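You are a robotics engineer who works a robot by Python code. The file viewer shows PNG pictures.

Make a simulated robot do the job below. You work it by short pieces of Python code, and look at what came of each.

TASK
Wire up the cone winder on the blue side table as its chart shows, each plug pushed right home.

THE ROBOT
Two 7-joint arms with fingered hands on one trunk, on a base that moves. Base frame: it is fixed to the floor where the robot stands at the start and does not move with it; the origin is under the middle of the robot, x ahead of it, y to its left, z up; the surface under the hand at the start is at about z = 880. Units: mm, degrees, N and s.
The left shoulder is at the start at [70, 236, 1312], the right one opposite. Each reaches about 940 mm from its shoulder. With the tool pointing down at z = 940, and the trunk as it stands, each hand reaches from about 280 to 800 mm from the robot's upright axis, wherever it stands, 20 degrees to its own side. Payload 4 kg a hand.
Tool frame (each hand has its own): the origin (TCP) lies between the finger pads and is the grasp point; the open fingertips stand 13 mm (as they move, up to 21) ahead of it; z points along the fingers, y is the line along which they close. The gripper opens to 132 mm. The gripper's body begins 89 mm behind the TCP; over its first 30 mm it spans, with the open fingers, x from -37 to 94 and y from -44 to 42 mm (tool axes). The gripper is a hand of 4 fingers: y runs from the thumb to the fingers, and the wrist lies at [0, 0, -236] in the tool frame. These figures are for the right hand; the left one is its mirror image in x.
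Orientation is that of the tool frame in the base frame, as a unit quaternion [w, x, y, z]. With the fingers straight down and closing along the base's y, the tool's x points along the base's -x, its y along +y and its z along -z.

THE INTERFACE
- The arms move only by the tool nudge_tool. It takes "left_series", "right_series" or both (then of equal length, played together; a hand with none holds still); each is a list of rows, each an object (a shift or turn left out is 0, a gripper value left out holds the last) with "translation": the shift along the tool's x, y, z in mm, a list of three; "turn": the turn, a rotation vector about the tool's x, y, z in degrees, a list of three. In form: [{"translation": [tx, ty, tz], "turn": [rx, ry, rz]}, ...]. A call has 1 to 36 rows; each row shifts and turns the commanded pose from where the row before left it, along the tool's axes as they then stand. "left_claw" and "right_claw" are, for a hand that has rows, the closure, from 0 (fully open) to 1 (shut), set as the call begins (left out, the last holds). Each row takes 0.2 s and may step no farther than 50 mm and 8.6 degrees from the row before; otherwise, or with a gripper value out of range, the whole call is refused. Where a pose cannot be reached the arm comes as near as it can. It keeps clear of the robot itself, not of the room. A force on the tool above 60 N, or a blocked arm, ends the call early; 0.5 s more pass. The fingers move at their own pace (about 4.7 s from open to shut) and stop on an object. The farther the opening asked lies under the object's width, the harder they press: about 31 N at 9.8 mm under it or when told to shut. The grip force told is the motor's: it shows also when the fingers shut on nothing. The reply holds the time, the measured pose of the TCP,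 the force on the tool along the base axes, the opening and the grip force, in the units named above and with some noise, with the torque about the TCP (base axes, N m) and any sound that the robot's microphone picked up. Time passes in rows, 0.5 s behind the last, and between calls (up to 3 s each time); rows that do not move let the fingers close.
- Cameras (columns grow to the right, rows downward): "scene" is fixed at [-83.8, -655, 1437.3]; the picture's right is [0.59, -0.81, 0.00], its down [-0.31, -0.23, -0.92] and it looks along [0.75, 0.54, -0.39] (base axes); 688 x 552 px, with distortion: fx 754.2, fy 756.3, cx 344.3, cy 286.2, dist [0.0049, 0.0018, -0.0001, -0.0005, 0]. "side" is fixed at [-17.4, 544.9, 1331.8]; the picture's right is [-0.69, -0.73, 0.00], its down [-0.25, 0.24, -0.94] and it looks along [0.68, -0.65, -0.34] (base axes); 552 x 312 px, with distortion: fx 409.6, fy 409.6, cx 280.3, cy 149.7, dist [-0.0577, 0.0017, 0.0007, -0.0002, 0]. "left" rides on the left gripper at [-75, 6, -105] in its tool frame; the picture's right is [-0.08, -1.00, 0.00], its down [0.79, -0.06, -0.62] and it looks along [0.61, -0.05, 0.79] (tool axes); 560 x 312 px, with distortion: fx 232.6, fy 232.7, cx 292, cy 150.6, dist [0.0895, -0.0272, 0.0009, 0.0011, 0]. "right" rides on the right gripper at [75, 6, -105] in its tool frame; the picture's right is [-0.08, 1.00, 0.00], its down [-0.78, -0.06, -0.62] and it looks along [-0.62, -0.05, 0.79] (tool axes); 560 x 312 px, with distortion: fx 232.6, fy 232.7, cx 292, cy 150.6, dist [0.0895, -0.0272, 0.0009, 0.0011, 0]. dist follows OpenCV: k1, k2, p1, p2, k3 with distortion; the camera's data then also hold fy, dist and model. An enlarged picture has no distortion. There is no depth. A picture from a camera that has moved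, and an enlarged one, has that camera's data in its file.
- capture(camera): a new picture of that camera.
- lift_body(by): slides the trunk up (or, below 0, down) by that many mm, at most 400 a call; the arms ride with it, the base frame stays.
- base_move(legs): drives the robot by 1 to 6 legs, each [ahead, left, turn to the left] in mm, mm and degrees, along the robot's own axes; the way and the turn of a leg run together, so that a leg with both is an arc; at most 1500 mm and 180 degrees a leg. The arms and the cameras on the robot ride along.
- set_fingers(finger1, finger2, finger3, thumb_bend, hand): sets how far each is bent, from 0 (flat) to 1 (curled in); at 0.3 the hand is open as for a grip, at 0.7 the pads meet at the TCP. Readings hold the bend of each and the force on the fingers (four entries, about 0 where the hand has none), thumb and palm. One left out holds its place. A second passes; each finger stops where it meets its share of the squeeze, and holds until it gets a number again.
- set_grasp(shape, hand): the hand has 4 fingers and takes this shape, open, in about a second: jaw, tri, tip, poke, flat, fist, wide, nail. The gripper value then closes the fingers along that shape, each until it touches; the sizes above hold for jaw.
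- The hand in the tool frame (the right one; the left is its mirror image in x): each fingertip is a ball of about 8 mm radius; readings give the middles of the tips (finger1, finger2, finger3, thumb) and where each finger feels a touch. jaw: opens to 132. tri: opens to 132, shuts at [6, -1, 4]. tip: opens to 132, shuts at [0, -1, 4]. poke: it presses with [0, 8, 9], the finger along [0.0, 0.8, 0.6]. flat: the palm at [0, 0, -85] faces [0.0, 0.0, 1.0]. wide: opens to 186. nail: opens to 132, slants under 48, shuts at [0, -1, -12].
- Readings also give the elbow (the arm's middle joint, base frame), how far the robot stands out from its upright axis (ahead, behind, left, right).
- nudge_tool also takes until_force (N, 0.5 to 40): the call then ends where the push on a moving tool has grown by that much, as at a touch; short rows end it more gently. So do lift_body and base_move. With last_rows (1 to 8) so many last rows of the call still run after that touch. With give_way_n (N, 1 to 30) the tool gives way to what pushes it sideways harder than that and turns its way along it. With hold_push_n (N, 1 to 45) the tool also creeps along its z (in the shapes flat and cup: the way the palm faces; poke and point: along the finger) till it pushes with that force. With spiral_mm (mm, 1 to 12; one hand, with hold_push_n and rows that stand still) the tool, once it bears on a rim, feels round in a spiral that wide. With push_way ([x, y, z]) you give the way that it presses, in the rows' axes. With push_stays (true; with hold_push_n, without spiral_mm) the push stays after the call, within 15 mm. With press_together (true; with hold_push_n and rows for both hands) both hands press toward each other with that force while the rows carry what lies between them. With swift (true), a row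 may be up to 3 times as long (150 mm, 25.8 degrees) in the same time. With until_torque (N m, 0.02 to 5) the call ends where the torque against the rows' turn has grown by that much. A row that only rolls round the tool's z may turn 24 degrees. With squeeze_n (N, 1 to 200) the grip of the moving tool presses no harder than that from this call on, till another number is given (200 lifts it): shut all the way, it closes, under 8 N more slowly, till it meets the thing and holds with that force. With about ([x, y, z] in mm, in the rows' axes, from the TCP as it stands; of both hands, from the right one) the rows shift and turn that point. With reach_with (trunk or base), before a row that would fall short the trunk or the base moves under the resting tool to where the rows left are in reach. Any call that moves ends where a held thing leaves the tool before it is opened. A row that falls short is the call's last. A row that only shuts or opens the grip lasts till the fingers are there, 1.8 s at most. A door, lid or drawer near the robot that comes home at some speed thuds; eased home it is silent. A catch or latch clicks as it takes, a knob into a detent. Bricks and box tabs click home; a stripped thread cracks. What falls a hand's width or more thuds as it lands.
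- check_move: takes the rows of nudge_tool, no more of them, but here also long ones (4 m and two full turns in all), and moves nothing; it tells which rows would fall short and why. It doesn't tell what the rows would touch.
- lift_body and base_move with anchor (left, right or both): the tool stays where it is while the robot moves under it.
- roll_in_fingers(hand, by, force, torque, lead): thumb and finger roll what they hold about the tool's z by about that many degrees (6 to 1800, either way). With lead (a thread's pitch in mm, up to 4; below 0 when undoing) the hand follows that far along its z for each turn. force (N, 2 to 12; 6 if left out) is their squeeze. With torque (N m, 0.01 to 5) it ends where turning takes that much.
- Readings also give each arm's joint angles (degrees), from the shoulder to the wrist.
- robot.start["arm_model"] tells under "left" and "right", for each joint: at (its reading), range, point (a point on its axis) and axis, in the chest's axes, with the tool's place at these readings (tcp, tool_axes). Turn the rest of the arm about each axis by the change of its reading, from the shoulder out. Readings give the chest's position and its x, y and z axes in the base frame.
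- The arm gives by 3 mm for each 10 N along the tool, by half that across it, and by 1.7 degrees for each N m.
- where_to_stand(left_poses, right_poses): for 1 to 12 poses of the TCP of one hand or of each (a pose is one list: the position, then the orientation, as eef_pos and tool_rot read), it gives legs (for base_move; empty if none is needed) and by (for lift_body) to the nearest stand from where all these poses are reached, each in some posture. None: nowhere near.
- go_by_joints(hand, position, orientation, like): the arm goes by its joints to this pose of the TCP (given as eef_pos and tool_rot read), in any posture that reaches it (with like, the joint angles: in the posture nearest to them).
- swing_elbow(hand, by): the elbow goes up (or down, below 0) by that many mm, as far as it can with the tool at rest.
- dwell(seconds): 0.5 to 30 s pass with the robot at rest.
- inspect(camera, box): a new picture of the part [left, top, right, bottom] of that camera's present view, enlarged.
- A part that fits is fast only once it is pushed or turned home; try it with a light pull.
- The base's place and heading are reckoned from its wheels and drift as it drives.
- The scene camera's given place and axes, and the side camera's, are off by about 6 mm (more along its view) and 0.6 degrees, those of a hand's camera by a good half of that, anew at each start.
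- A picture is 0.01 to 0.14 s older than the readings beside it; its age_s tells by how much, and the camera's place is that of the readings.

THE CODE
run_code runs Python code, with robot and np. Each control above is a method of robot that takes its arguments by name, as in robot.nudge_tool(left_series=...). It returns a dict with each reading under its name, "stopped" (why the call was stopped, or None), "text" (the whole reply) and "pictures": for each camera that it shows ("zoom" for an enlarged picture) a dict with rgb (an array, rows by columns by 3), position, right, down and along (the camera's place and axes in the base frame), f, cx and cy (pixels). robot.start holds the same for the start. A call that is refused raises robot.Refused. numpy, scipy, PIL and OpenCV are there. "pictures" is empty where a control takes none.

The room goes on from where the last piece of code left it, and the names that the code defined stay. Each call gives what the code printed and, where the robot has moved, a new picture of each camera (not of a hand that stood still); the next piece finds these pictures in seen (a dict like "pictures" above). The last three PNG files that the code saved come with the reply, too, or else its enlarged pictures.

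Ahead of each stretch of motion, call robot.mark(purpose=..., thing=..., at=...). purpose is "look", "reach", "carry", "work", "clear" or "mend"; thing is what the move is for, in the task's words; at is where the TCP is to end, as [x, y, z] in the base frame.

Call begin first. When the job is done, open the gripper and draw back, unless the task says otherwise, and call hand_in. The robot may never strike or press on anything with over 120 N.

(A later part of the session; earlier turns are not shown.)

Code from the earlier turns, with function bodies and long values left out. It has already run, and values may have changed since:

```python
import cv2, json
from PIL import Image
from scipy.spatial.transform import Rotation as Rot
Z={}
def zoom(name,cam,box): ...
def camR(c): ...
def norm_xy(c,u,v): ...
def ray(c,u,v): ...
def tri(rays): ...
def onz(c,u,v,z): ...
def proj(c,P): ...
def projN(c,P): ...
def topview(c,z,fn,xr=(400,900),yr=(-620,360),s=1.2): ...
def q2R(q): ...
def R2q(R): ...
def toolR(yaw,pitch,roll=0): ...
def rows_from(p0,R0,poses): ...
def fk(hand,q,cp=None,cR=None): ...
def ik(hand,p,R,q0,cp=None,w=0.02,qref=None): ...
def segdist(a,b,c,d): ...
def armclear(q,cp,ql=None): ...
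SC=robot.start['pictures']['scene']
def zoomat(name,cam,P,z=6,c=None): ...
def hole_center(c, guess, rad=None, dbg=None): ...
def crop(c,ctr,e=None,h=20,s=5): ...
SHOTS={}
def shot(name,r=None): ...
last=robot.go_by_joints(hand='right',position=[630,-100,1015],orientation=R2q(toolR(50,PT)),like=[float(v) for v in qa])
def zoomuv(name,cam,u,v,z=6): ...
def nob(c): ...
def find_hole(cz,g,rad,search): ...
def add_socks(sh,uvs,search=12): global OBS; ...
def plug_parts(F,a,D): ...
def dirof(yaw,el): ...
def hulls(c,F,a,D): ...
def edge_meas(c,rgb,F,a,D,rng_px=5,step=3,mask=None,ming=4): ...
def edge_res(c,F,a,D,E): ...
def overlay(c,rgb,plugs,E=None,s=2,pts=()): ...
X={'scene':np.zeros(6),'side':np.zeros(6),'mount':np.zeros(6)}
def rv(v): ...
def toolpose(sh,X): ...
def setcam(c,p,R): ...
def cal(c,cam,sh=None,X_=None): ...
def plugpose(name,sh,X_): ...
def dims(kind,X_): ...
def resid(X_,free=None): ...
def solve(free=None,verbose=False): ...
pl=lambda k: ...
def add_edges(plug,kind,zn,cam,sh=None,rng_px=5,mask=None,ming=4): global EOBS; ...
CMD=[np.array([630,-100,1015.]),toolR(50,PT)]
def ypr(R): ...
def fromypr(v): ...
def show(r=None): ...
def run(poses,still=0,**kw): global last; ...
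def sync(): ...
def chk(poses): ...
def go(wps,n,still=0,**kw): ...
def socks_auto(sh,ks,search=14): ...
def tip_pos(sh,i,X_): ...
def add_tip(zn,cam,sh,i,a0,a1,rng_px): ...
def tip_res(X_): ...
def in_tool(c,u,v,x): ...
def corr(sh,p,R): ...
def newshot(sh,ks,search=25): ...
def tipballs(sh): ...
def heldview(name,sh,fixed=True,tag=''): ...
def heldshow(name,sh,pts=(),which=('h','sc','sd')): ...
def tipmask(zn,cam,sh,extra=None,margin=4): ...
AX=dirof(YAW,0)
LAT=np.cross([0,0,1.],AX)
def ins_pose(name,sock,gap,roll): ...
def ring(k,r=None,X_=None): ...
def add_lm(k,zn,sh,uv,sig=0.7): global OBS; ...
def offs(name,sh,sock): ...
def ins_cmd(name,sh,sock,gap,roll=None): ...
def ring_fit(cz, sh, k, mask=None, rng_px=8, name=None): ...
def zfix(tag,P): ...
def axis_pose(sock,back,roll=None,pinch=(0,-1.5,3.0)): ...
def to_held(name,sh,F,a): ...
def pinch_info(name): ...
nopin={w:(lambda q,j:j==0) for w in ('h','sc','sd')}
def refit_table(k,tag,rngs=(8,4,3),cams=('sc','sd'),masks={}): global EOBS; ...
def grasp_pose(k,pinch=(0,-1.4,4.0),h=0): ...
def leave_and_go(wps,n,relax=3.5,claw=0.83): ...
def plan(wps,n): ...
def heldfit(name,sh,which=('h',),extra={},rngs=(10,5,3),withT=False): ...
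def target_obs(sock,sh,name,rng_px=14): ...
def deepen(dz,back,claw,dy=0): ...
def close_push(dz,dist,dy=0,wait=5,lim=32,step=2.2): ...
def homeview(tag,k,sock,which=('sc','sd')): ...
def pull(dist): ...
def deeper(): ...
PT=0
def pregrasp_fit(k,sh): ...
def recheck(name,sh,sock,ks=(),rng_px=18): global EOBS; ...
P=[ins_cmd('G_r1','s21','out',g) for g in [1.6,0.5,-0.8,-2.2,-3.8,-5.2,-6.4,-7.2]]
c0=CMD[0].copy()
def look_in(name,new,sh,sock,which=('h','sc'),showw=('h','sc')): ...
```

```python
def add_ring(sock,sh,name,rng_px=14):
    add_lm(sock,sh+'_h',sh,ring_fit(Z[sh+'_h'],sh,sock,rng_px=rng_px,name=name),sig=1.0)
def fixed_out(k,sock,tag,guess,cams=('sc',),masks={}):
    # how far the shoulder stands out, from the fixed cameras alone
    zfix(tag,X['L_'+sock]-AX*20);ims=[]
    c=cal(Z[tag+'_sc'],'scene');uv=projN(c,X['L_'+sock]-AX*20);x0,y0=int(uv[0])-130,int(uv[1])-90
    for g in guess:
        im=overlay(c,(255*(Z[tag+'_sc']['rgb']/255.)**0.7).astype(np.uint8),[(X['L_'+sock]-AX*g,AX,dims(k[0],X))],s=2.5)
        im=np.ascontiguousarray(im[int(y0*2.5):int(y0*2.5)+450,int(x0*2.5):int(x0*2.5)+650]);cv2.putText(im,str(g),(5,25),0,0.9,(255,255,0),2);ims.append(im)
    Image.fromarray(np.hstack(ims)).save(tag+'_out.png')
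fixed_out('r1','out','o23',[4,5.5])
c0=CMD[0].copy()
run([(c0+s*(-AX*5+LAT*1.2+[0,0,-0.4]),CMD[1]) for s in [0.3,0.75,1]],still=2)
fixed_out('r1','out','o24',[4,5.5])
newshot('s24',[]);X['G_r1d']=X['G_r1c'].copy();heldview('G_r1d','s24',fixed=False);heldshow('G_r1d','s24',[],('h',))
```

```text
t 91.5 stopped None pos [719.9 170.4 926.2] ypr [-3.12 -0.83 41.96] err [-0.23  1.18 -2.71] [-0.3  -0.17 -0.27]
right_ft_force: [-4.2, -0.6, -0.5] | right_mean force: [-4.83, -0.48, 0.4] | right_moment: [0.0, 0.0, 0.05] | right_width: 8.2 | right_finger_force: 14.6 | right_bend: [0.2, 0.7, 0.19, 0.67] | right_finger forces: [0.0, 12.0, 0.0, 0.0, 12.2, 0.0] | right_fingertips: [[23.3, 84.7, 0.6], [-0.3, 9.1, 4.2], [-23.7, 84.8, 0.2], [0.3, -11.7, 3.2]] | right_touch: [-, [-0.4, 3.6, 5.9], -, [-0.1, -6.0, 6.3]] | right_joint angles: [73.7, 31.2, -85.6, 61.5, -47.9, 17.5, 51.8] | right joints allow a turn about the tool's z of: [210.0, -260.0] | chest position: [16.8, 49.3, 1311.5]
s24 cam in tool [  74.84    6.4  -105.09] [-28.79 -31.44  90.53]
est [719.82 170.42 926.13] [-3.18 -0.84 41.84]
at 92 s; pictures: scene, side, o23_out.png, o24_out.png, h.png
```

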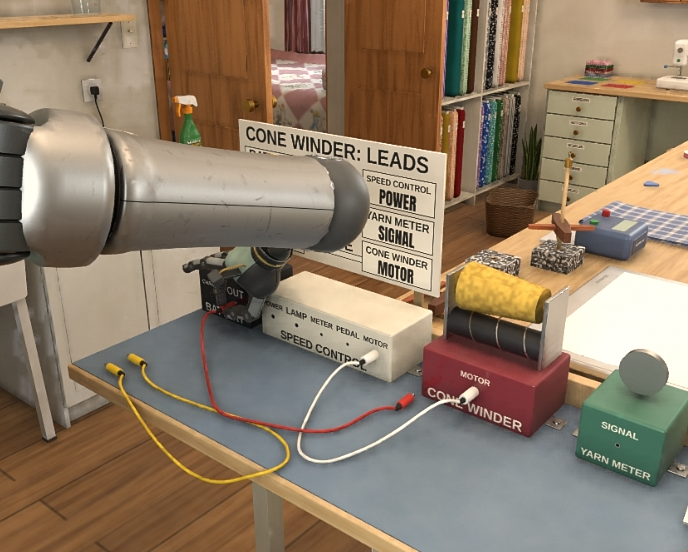

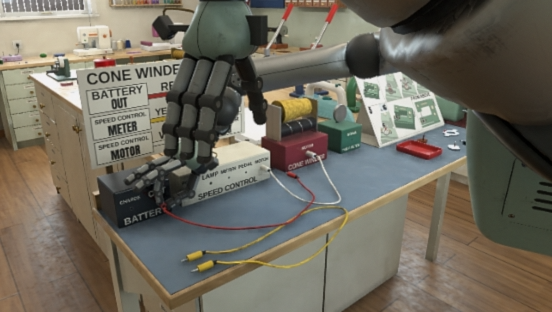

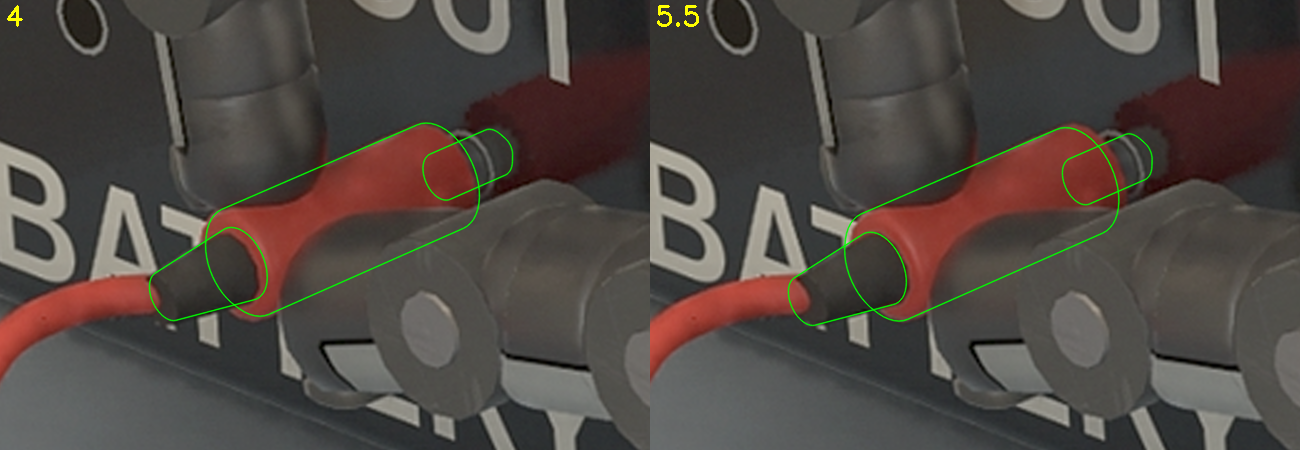

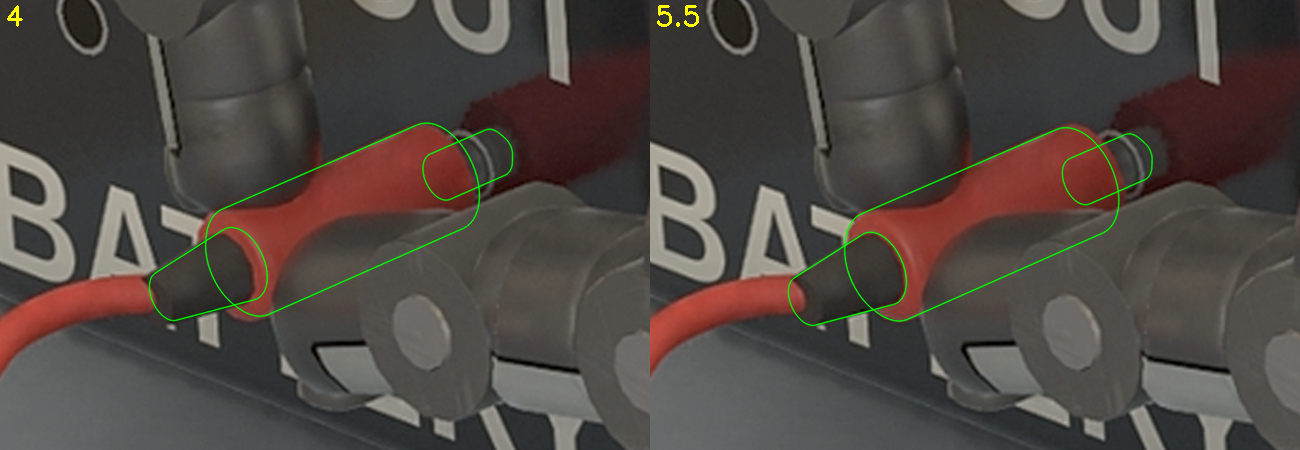

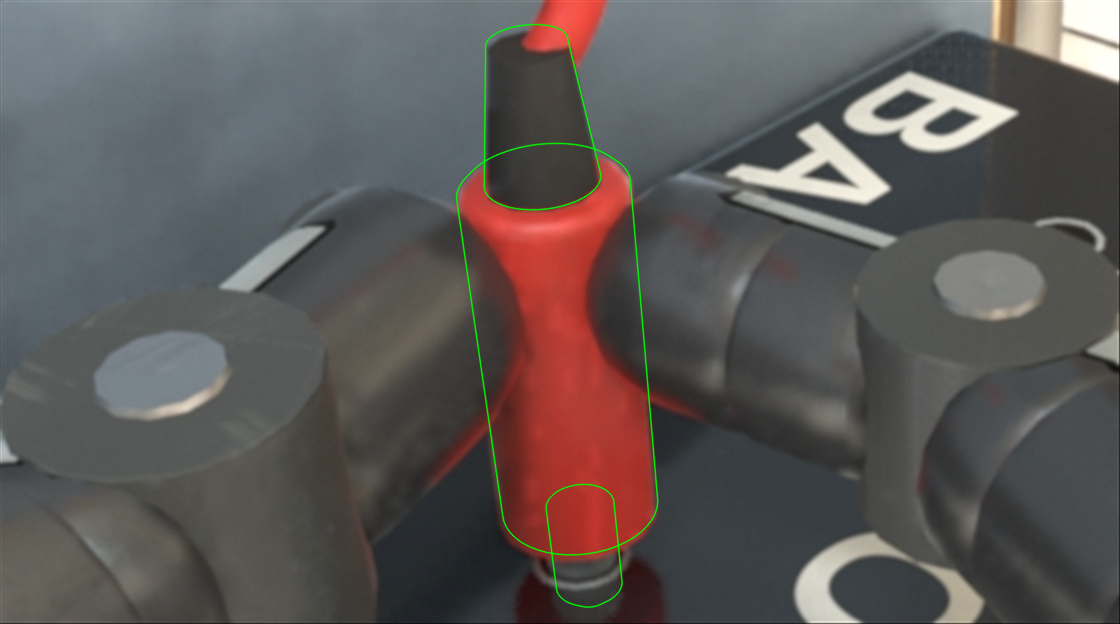

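```python
c0=CMD[0].copy()
run([(c0+s*(-AX*2.2+LAT*0.5+[0,0,-0.2]),CMD[1]) for s in [0.6,1]])
def deep_pose(sh,sock,back,pitch,roll,pinch=(0,-1.7,3.2)):
    global PT
    keep=PT;PT=pitch;p,R=axis_pose(sock,back,roll,pinch);PT=keep
    return corr(sh,p,R)
p,R=deep_pose('s21','out',25.5,8,44);print(p-CMD[0],ypr(R))
run([(CMD[0].copy(),CMD[1])]+plan([(p,R)],4),right_claw=0.88)
PT=0
newshot('s25',[]);to_held('G_r1e','s25',X['L_out']-AX*5.2,AX);heldview('G_r1e','s25');heldshow('G_r1e','s25',[ring('out')])
```

```text
t 92.2 stopped None pos [720.9 171.5 925.5] ypr [-3.31 -0.66 41.97] err [ 2.93  1.65 -3.21] [-0.49  0.   -0.27]
right_ft_force: [-0.3, -1.7, 1.8] | right_moment: [-0.04, -0.02, -0.02] | right_width: 8.2 | right_finger_force: 14.4 | right_bend: [0.2, 0.7, 0.19, 0.67] | right_finger forces: [0.0, 12.1, 0.0, 0.1, 12.5, 0.0] | right_fingertips: [[23.3, 84.7, 0.6], [-0.3, 9.1, 4.2], [-23.7, 84.8, 0.2], [0.3, -11.7, 3.2]] | right_touch: [-, [0.1, 3.8, 6.0], -, [0.9, -5.9, 6.3]] | right_joint angles: [73.4, 31.4, -85.3, 62.1, -47.6, 16.9, 52.1] | right joints allow a turn about the tool's z of: [150.0, -260.0] | chest position: [20.8, 50.4, 1311.6]
[ 0.89  2.96 -3.81] [-8.59  5.68 44.51]
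t 94.5 stopped None pos [720.1 174.1 922.9] ypr [-8.9   5.43 44.28] err [ 1.25  1.29 -2.  ] [-0.31 -0.25 -0.23]
right_ft_force: [0.4, 0.0, -0.1] | right_moment: [-0.01, -0.01, -0.01] | right_width: 16.7 | right_finger_force: 0.0 | right_bend: [0.01, 0.66, 0.02, 0.65] | right_finger forces: [0.0, 0.0, 0.0, 0.0, 0.1, 0.0] | right_fingertips: [[23.0, 102.4, -12.5], [0.0, 16.5, 4.5], [-22.8, 101.6, -12.8], [-0.8, -16.5, 2.6]] | right_joint angles: [68.7, 36.4, -82.4, 73.3, -39.5, 5.2, 55.0] | right joints allow a turn about the tool's z of: [200.0, -260.0] | chest position: [20.8, 50.5, 1311.6]
s25 cam in tool [  74.71    5.4  -106.11] [-28.98 -31.02  90.62]
est [719.96 173.7  922.91] [-8.89  5.39 44.35]
at 95 s; pictures: scene, right, side, h.png, sc.png, sd.png
```

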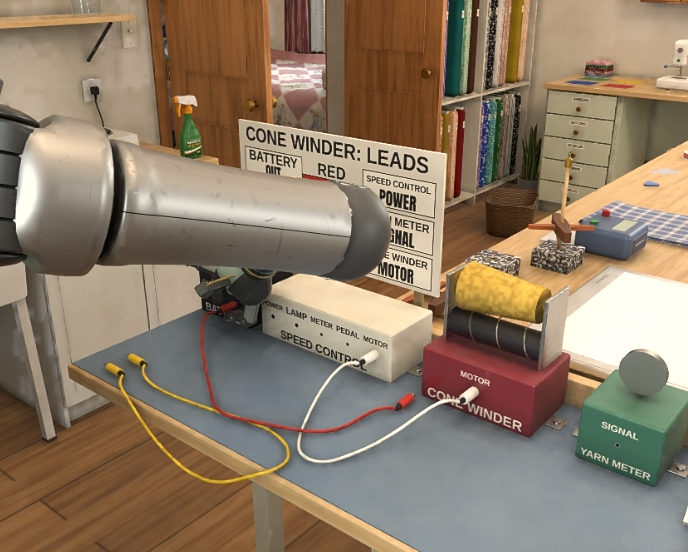

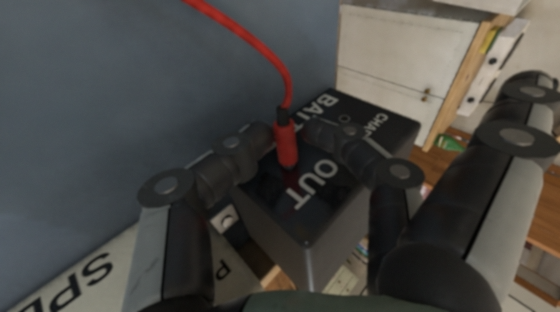

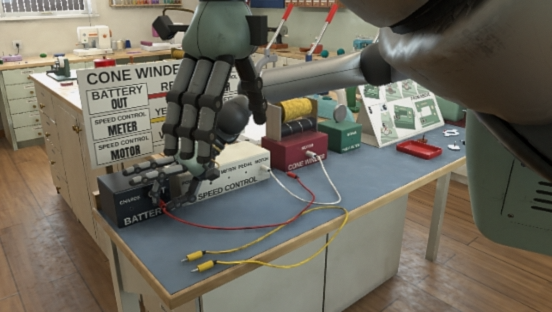

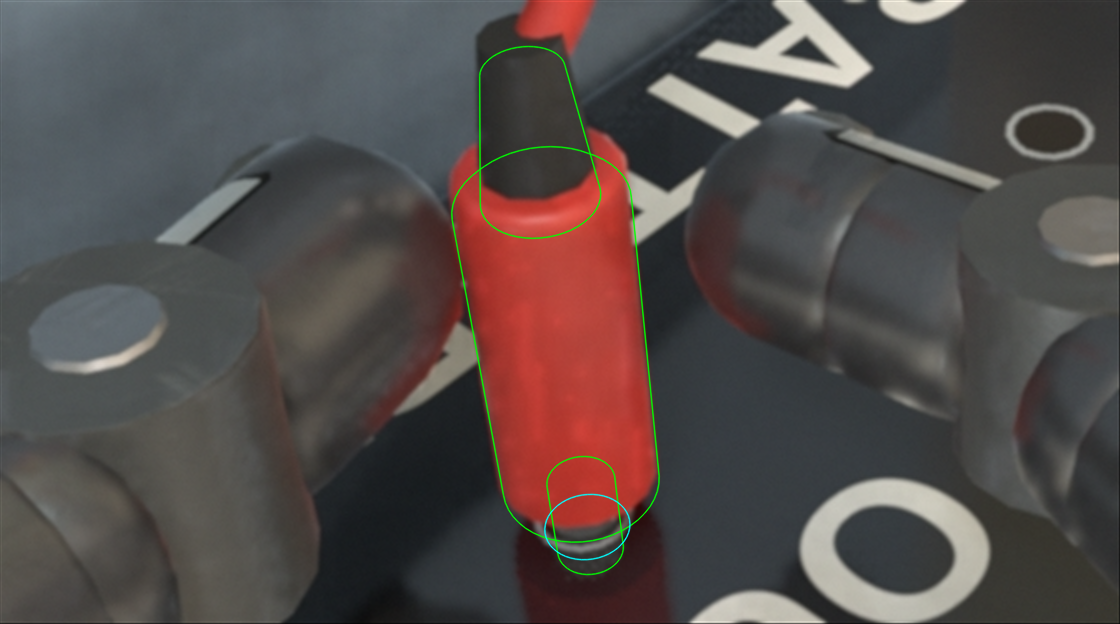

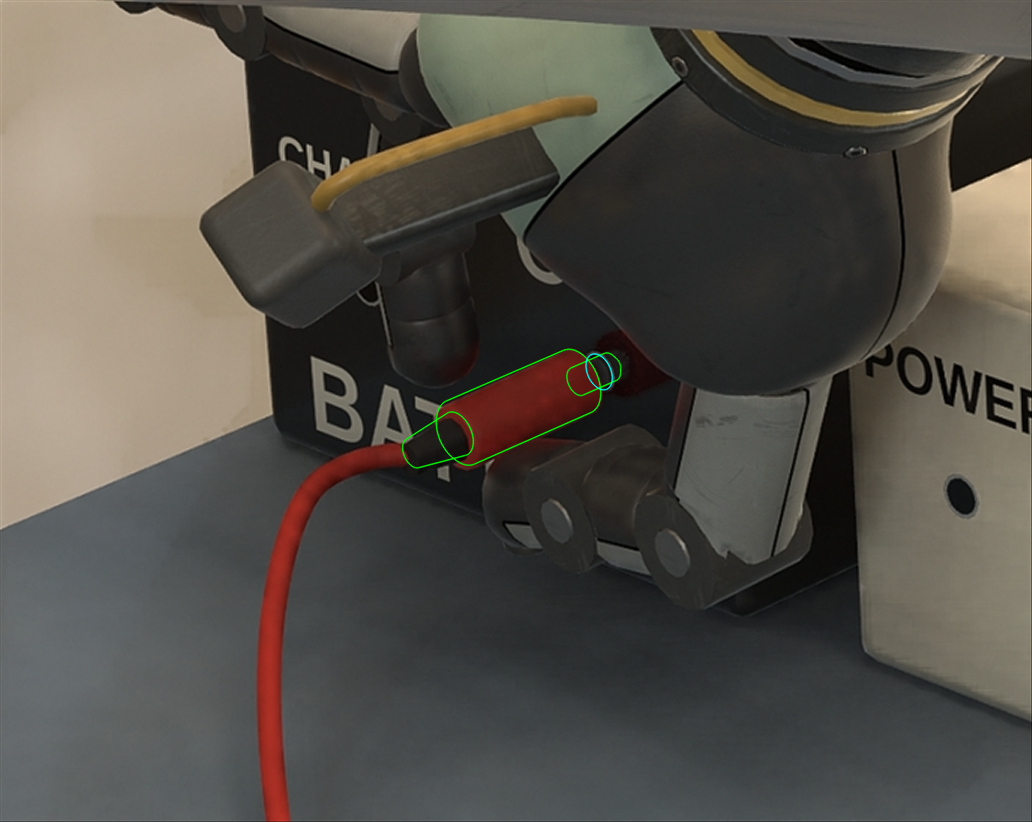

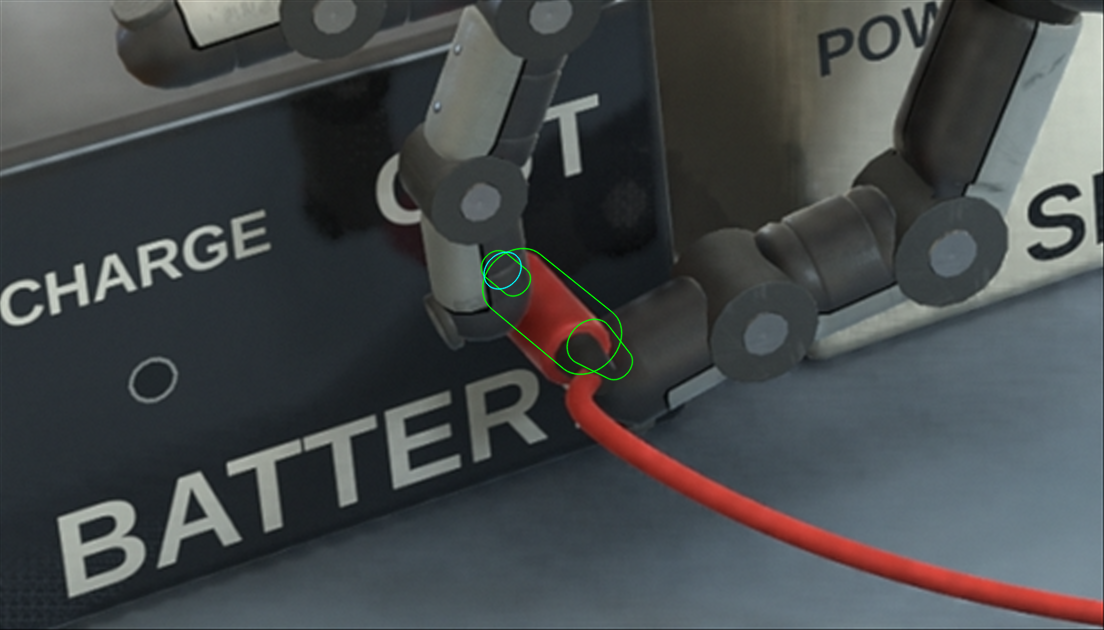

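```python
ctr,e=hole_center(Z['s25_h'],(525,66),16);print(ctr,e)
add_lm('charge','s25_h','s25',ctr)
heldfit('G_r1e','s25',('h','sc','sd'),nopin,rngs=(20,14,8,3),withT=True)
add_ring('out','s25','G_r1e',8)
heldfit('G_r1e','s25',('h','sc','sd'),nopin,rngs=(6,3),withT=True)
offs('G_r1e','s25','out');pinch_info('G_r1e');heldshow('G_r1e','s25',[ring('out')],('h','sd'))
```

```text
[524.63  65.76] ((524.6307373046875, 65.75605010986328), (21.184663772583008, 35.73923873901367), 91.37480163574219)
T_s25 [ 0.76 -0.38  0.63  0.02 -0.02 -0.04] +- [0.35 0.33 0.26 0.1  0.1  0.1 ]
cost 260.1 559
cost 302.5 787
cost 285.5 783
cost 278.9 782
cost 271.3 788
G_r1e [21.06 -2.62 -6.37  0.08 -2.59] +- [0.21 0.06 0.27 0.13 0.43] tip [29.93 -2.61 -6.77]
Traceback (most recent call last):
  File "code63", line 5, in <module>
    add_ring('out','s25','G_r1e',8)
    ~~~~~~~~^^^^^^^^^^^^^^^^^^^^^^^
  File "code61", line 3, in add_ring
    add_lm(sock,sh+'_h',sh,ring_fit(Z[sh+'_h'],sh,sock,rng_px=rng_px,name=name),sig=1.0)
                           ~~~~~~~~^^^^^^^^^^^^^^^^^^^^^^^^^^^^^^^^^^^^^^^^^^^^
  File "code33", line 16, in ring_fit
    A=np.array(A);b=np.array(b);s=least_squares(lambda x:np.r_[A@x-b,x[2]*0.5],np.zeros(3),loss='cauchy').x;sft+=s[:2]
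                                  ~~~~~~~~~~~~~^^^^^^^^^^^^^^^^^^^^^^^^^^^^^^^^^^^^^^^^^^^^^^^^^^^^^^^^^^
  File "code33", line 16, in <lambda>
    A=np.array(A);b=np.array(b);s=least_squares(lambda x:np.r_[A@x-b,x[2]*0.5],np.zeros(3),loss='cauchy').x;sft+=s[:2]
                                                               ~^~
ValueError: matmul: Input operand 1 has a mismatch in its core dimension 0, with gufunc signature (n?,k),(k,m?)->(n?,m?) (size 3 is different from 0)
at 95 s; pictures: none, as the robot has not moved
```

```python
offs('G_r1e','s25','out');pinch_info('G_r1e');print(X['T_s25'],toolpose('s25',X)[0]-CMD[0]);heldshow('G_r1e','s25',[ring('out')],('h','sd'))
```

```text
tip (along,left,up) [ 4.53 -0.23  0.27] shoulder [-4.31  0.33 -0.28] ang [-3.65  3.58]
axis crosses the finger plane at tool [ 0.   -2.65  5.41] behind the shoulder by 21.1
[ 0.98 -0.07  0.51  0.01 -0.   -0.07] [ 2.09  0.82 -1.48]
at 95 s; pictures: h.png, sd.png
```

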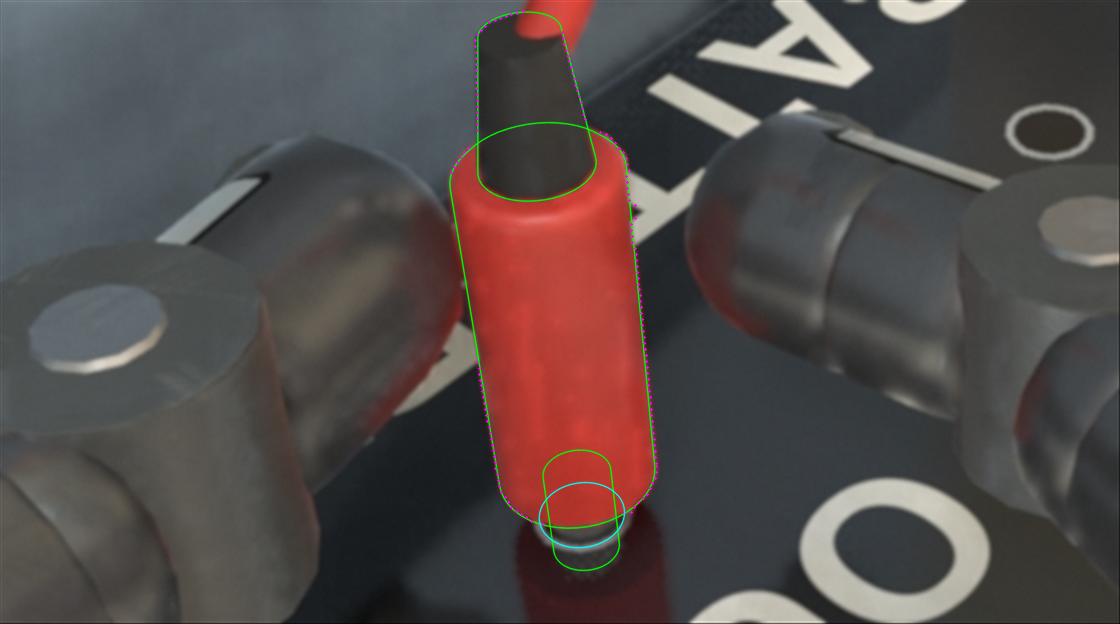

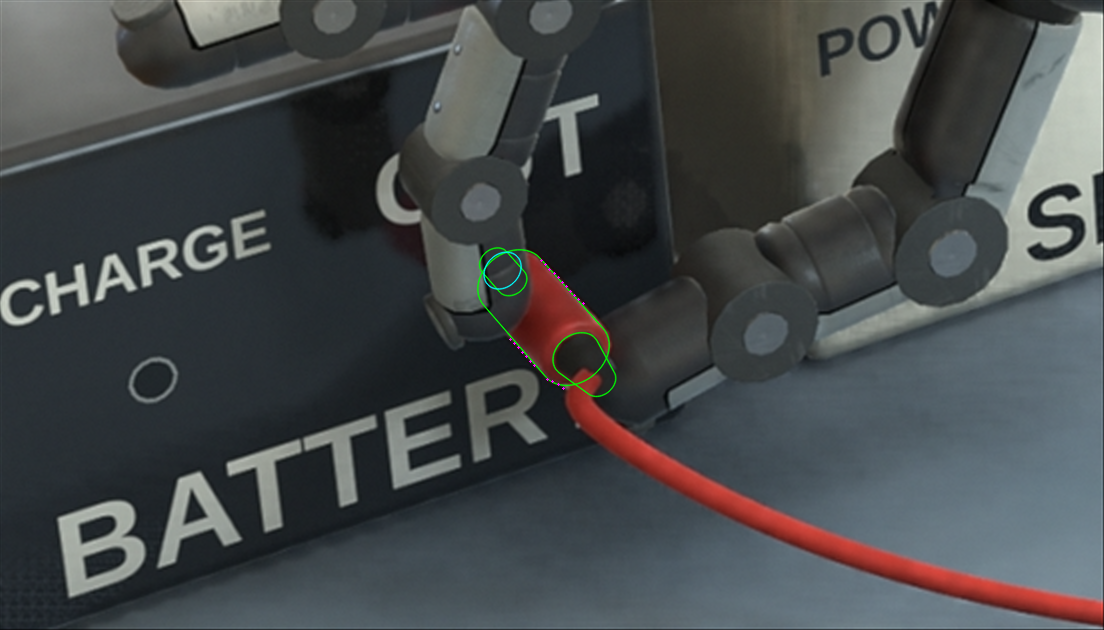

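```python
def grip_straighten(name,sh,sock,pinch=(0,-1.7,3.0),wait=4):
    F,a=plugpose(name,sh,X);pe,Re=toolpose(sh,X);q,s=pinch_info(name)
    rot=Rot.from_rotvec(np.cross(AX,a)).as_matrix();RA=rot@Re
    pA=F-a*s-RA@np.array(pinch)
    outd=-(F-X['L_'+sock])@AX
    pB=X['L_'+sock]-AX*(outd+s)-Re@np.array(pinch)
    return corr(sh,pA,RA),corr(sh,pB,Re),outd
A,B,outd=grip_straighten('G_r1e','s25','out');print(A[0]-CMD[0],B[0]-CMD[0],ypr(A[1]),ypr(B[1]),outd)
run(plan([A],2))
run([],still=5,right_claw=1.0,squeeze_n=200)
assert last['right_finger_force']>24
def push_rows(c0,R,dist,lat=0,up=0.04,step=2.0):
    n=int(np.ceil(dist/step))+1;s=np.r_[0.5,np.ones(n-2),0.5].cumsum();s=s/s[-1]*dist
    return [(c0+(AX+LAT*lat+[0,0,up])*v,R) for v in s]
run(plan([(B[0]+AX*1,B[1])],2)+push_rows(B[0]+AX*1,B[1],17,lat=-0.12),still=2,until_force=30)
homeview('s26','r1','out')
```

```text
axis crosses the finger plane at tool [ 0.   -2.65  5.41] behind the shoulder by 21.1
[ 0.12  1.01 -2.41] [ 0.19 -0.71 -0.78] [-12.3    9.24  44.98] [-8.59  5.68 44.51] 4.309123509001732
t 95.3 stopped None pos [721.6 175.1 921.7] ypr [-12.68   8.74  44.79] err [ 2.62  1.28 -0.79] [-0.38 -0.5  -0.19]
right_ft_force: [-0.2, 1.2, -0.5] | right_moment: [0.03, -0.02, 0.01] | right_width: 15.2 | right_finger_force: 0.0 | right_bend: [0.01, 0.65, 0.02, 0.65] | right_finger forces: [0.0, 0.0, 0.0, 0.1, 0.0, 0.0] | right_fingertips: [[23.0, 102.4, -12.5], [-0.5, 15.6, 6.2], [-22.8, 101.6, -12.8], [-0.8, -16.5, 2.6]] | right_joint angles: [66.8, 38.0, -81.9, 78.5, -35.8, -2.3, 56.5] | right joints allow a turn about the tool's z of: [190.0, -260.0] | chest position: [20.5, 50.3, 1311.6]
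t 97.1 stopped None pos [720.7 174.5 920.8] ypr [-12.42   8.73  44.66] err [ 1.72  0.68 -1.69] [-0.12 -0.5  -0.31]
right_ft_force: [1.2, 0.4, 0.5] | right_mean force: [0.26, 0.03, -0.05] | right_moment: [0.01, 0.01, 0.04] | right_width: 7.4 | right_finger_force: 31.3 | right_bend: [0.24, 0.7, 0.24, 0.67] | right_finger forces: [0.0, 26.3, 0.0, 0.0, 27.2, 0.0] | right_fingertips: [[22.9, 79.9, 2.2], [0.5, 9.3, 4.6], [-22.5, 80.0, 2.7], [0.1, -12.3, 2.3]] | right_touch: [-, [0.1, 4.6, 2.2], -, [-1.1, -6.3, 1.2]] | right_joint angles: [66.8, 38.0, -81.9, 78.4, -35.8, -2.2, 56.4] | right joints allow a turn about the tool's z of: [190.0, -260.0] | chest position: [21.1, 50.6, 1311.6]
t 100.1 stopped None pos [729.5 173.  920.2] ypr [-8.3   5.18 44.24] err [-7.39  4.01 -4.61] [ 0.29 -0.5  -0.28]
right_ft_force: [-15.4, 0.6, 0.2] | right_mean force: [-15.15, 0.95, -0.45] | right_moment: [0.0, 0.02, 0.02] | right_width: 7.4 | right_finger_force: 30.7 | right_bend: [0.27, 0.7, 0.27, 0.67] | right_finger forces: [0.1, 27.1, 0.0, 0.1, 29.0, 0.1] | right_fingertips: [[22.6, 76.7, 4.3], [0.5, 9.3, 4.6], [-23.3, 76.8, 3.8], [0.1, -12.3, 2.3]] | right_touch: [-, [0.3, 5.7, 2.1], -, [0.6, -6.1, 0.7]] | right_joint angles: [69.8, 34.8, -84.1, 69.0, -39.2, 8.3, 53.9] | right joints allow a turn about the tool's z of: [210.0, -260.0] | chest position: [15.9, 50.6, 1312.5] | heard: snap
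at 100 s; pictures: scene, right, side, sc.png, sd.png
```

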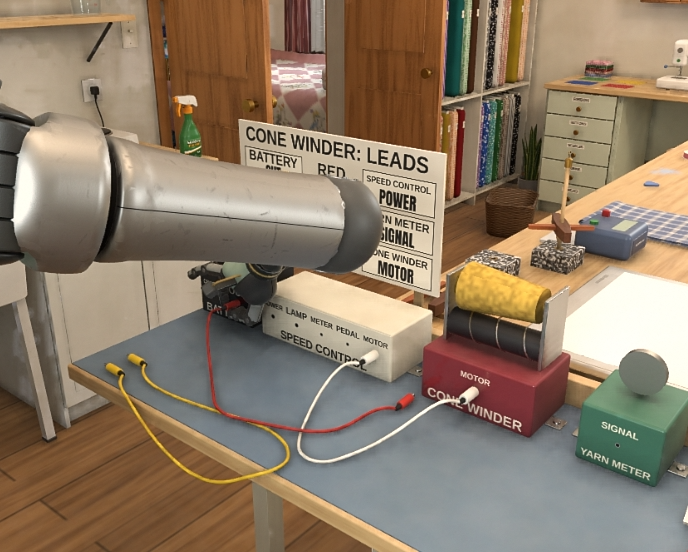

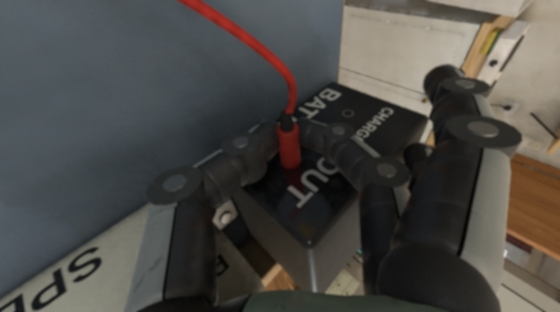

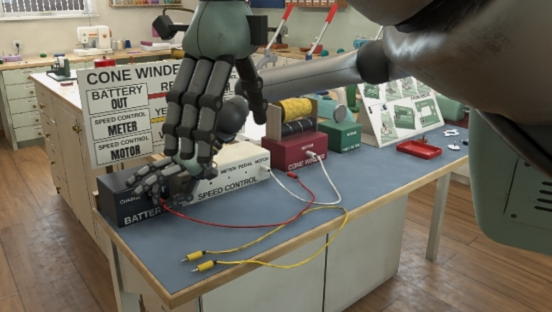

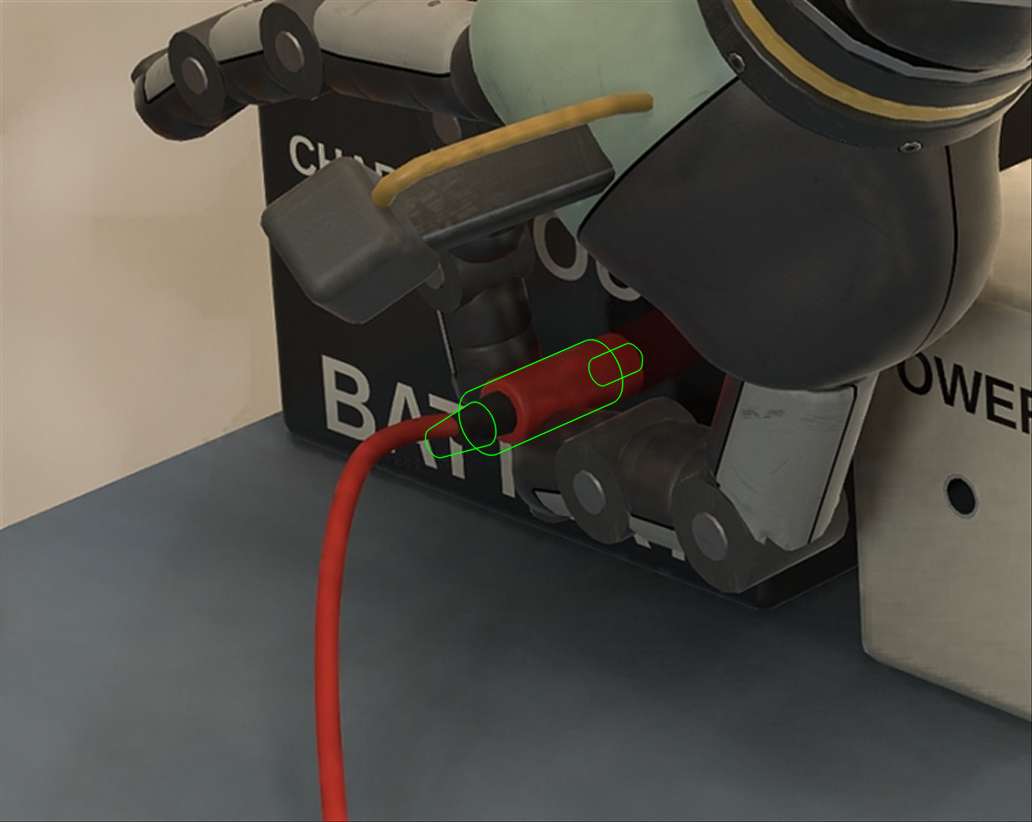

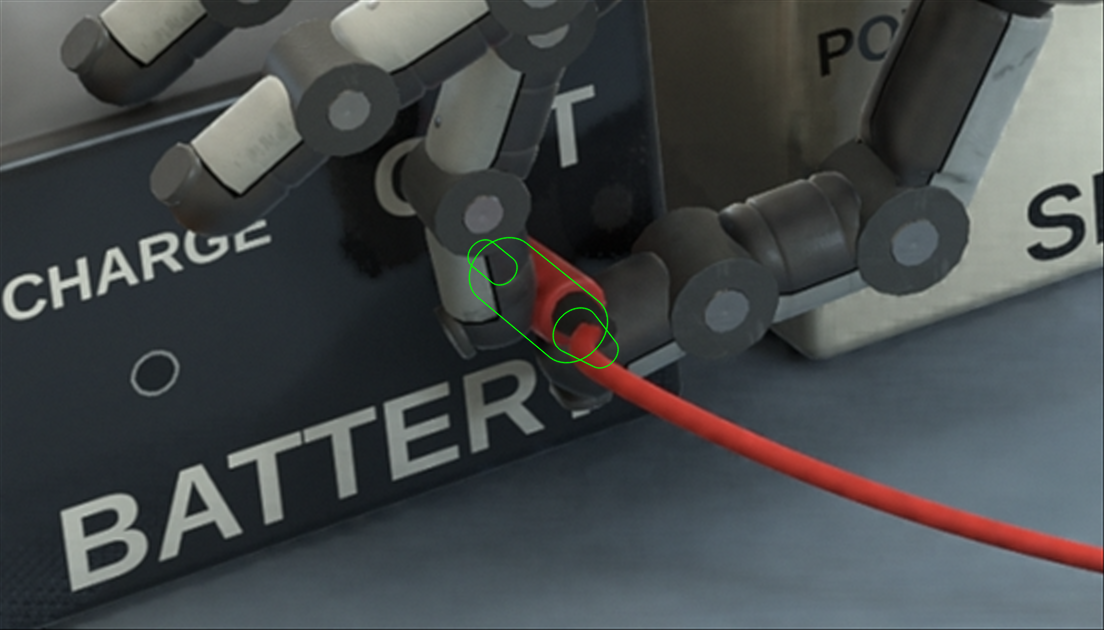

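```python
def pull(dist,lat=0):
    s=np.array([0.15,0.42,0.7,0.9,1.0])*dist
    run([(CMD[0]-(AX+LAT*lat+[0,0,0.04])*v,CMD[1]) for v in s],still=2)
    f=np.array(last['right_mean force'])@AX;print('pull',f);return f
pull(15.5,-0.12)
homeview('s27','r1','out',('sc',))
cs=cal(SC,'scene');F=onz(cs,413,396,885.6);E_=onz(cs,397,407,885.6);print(F,E_)
zfix('r2c',F*0.3+E_*0.7)
Image.fromarray(Z['r2c_sc']['rgb']).save('a.png');Image.fromarray(Z['r2c_sd']['rgb']).save('b.png')
```

```text
t 101.6 stopped None pos [728.6 171.8 921.2] ypr [-9.24  5.91 44.49] err [ 7.07  0.02 -2.99] [-0.65  0.22 -0.03]
right_ft_force: [7.9, 1.6, 0.0] | right_mean force: [8.2, 1.29, 0.34] | right_moment: [-0.03, -0.01, -0.01] | right_width: 7.4 | right_finger_force: 30.4 | right_bend: [0.27, 0.7, 0.27, 0.67] | right_finger forces: [0.0, 28.0, 0.0, 0.0, 27.9, 0.0] | right_fingertips: [[22.6, 76.7, 4.3], [0.5, 9.3, 4.6], [-23.3, 76.8, 3.8], [0.1, -12.3, 2.3]] | right_touch: [-, [-0.3, 5.6, 2.7], -, [0.1, -5.6, 1.8]] | right_joint angles: [69.1, 36.5, -83.3, 72.7, -38.4, 5.6, 54.9] | right joints allow a turn about the tool's z of: [200.0, -260.0] | chest position: [20.7, 51.2, 1312.2]
pull 8.108131369500477
[ 713.68 -196.88  885.6 ] [ 676.13 -193.77  885.6 ]
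at 102 s; pictures: scene, side, sc.png, a.png, b.png
```

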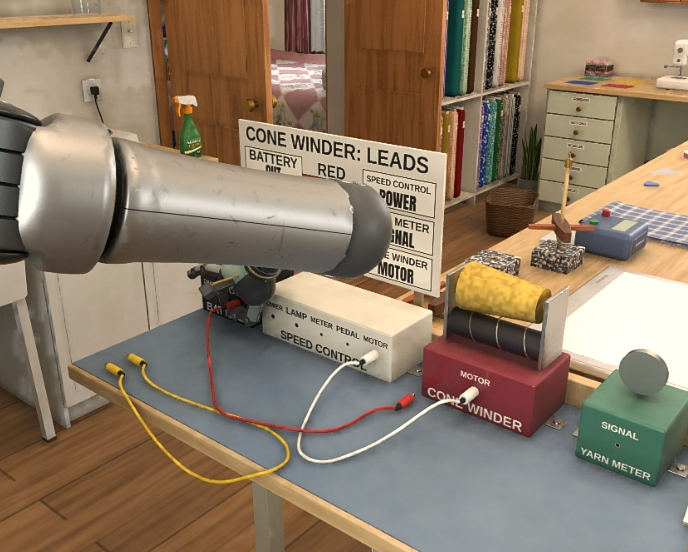

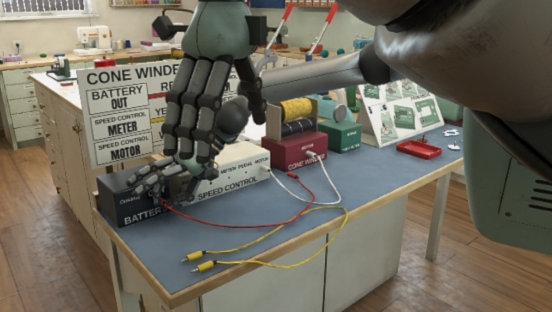

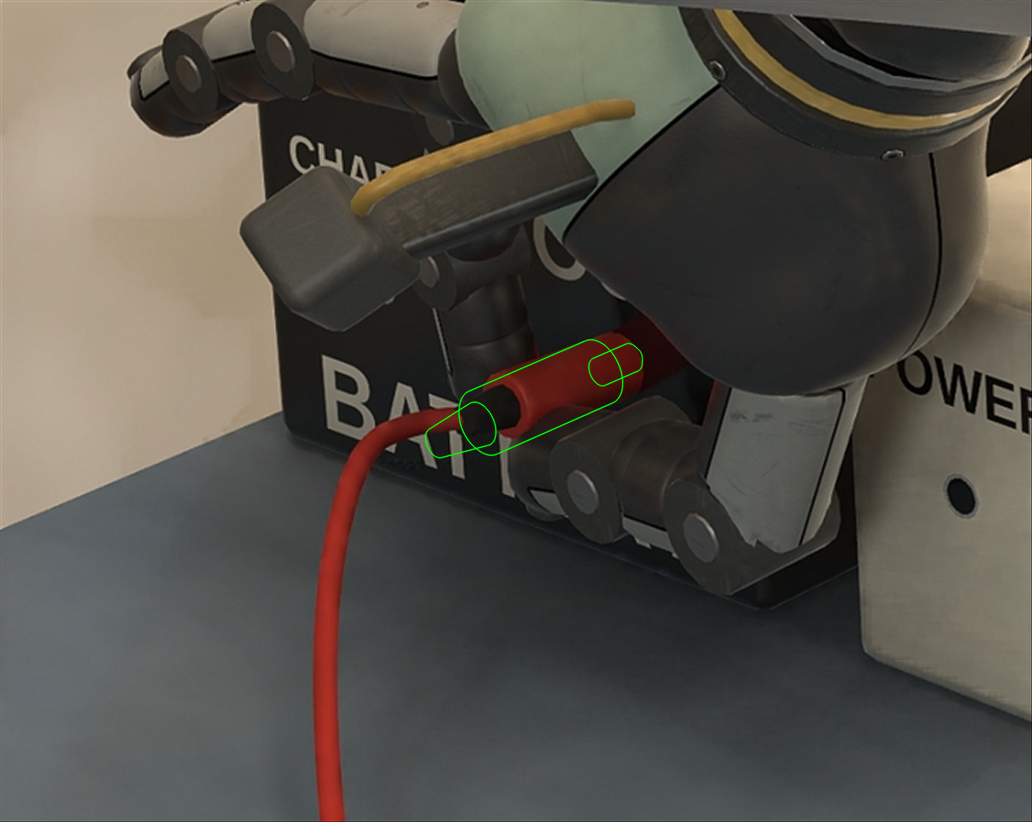

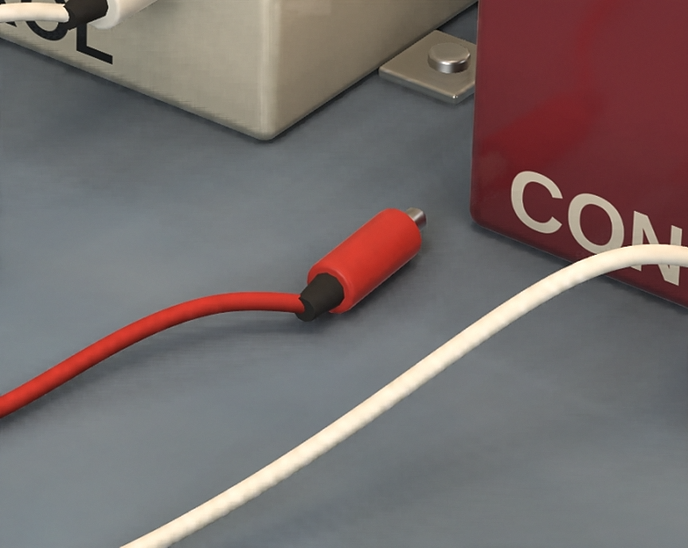

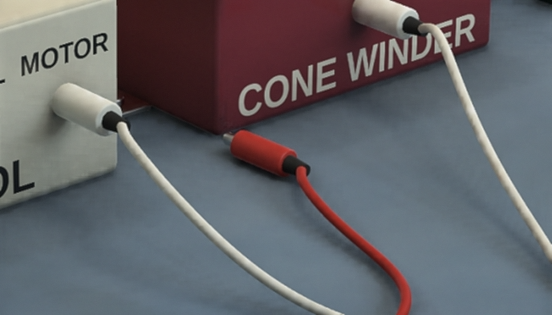

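```python
X['Q_r2']=np.array([710,-196.5,885.6,-5,0.]);refit_table('r2','r2d',rngs=(14,8,4,3))
zoom('m_sc','scene',[190,330,480,490]);zoom('m_sd','side',[215,155,360,240])
topview(dict(cal(Z['m_sc'],'scene'),rgb=Z['m_sc']['rgb']),881.3,'a.png',xr=(450,760),yr=(-330,150),s=2.2)
topview(dict(cal(Z['m_sd'],'side'),rgb=Z['m_sd']['rgb']),881.3,'b.png',xr=(450,760),yr=(-330,150),s=2.2)
zoom('m_sc2','scene',[205,385,345,475]);Image.fromarray(Z['m_sc2']['rgb']).save('c.png')
```

```text
cost 333.9 739
cost 307.4 725
cost 270.2 711
cost 268.1 729
Q_r2 [ 708.87 -195.25  885.51   -0.28    0.44] +- [0.18 0.11 0.12 0.28 0.3 ] was [ 672.68 -190.83  885.55   81.37    0.33]
at 102 s; pictures: a.png, b.png, c.png
```

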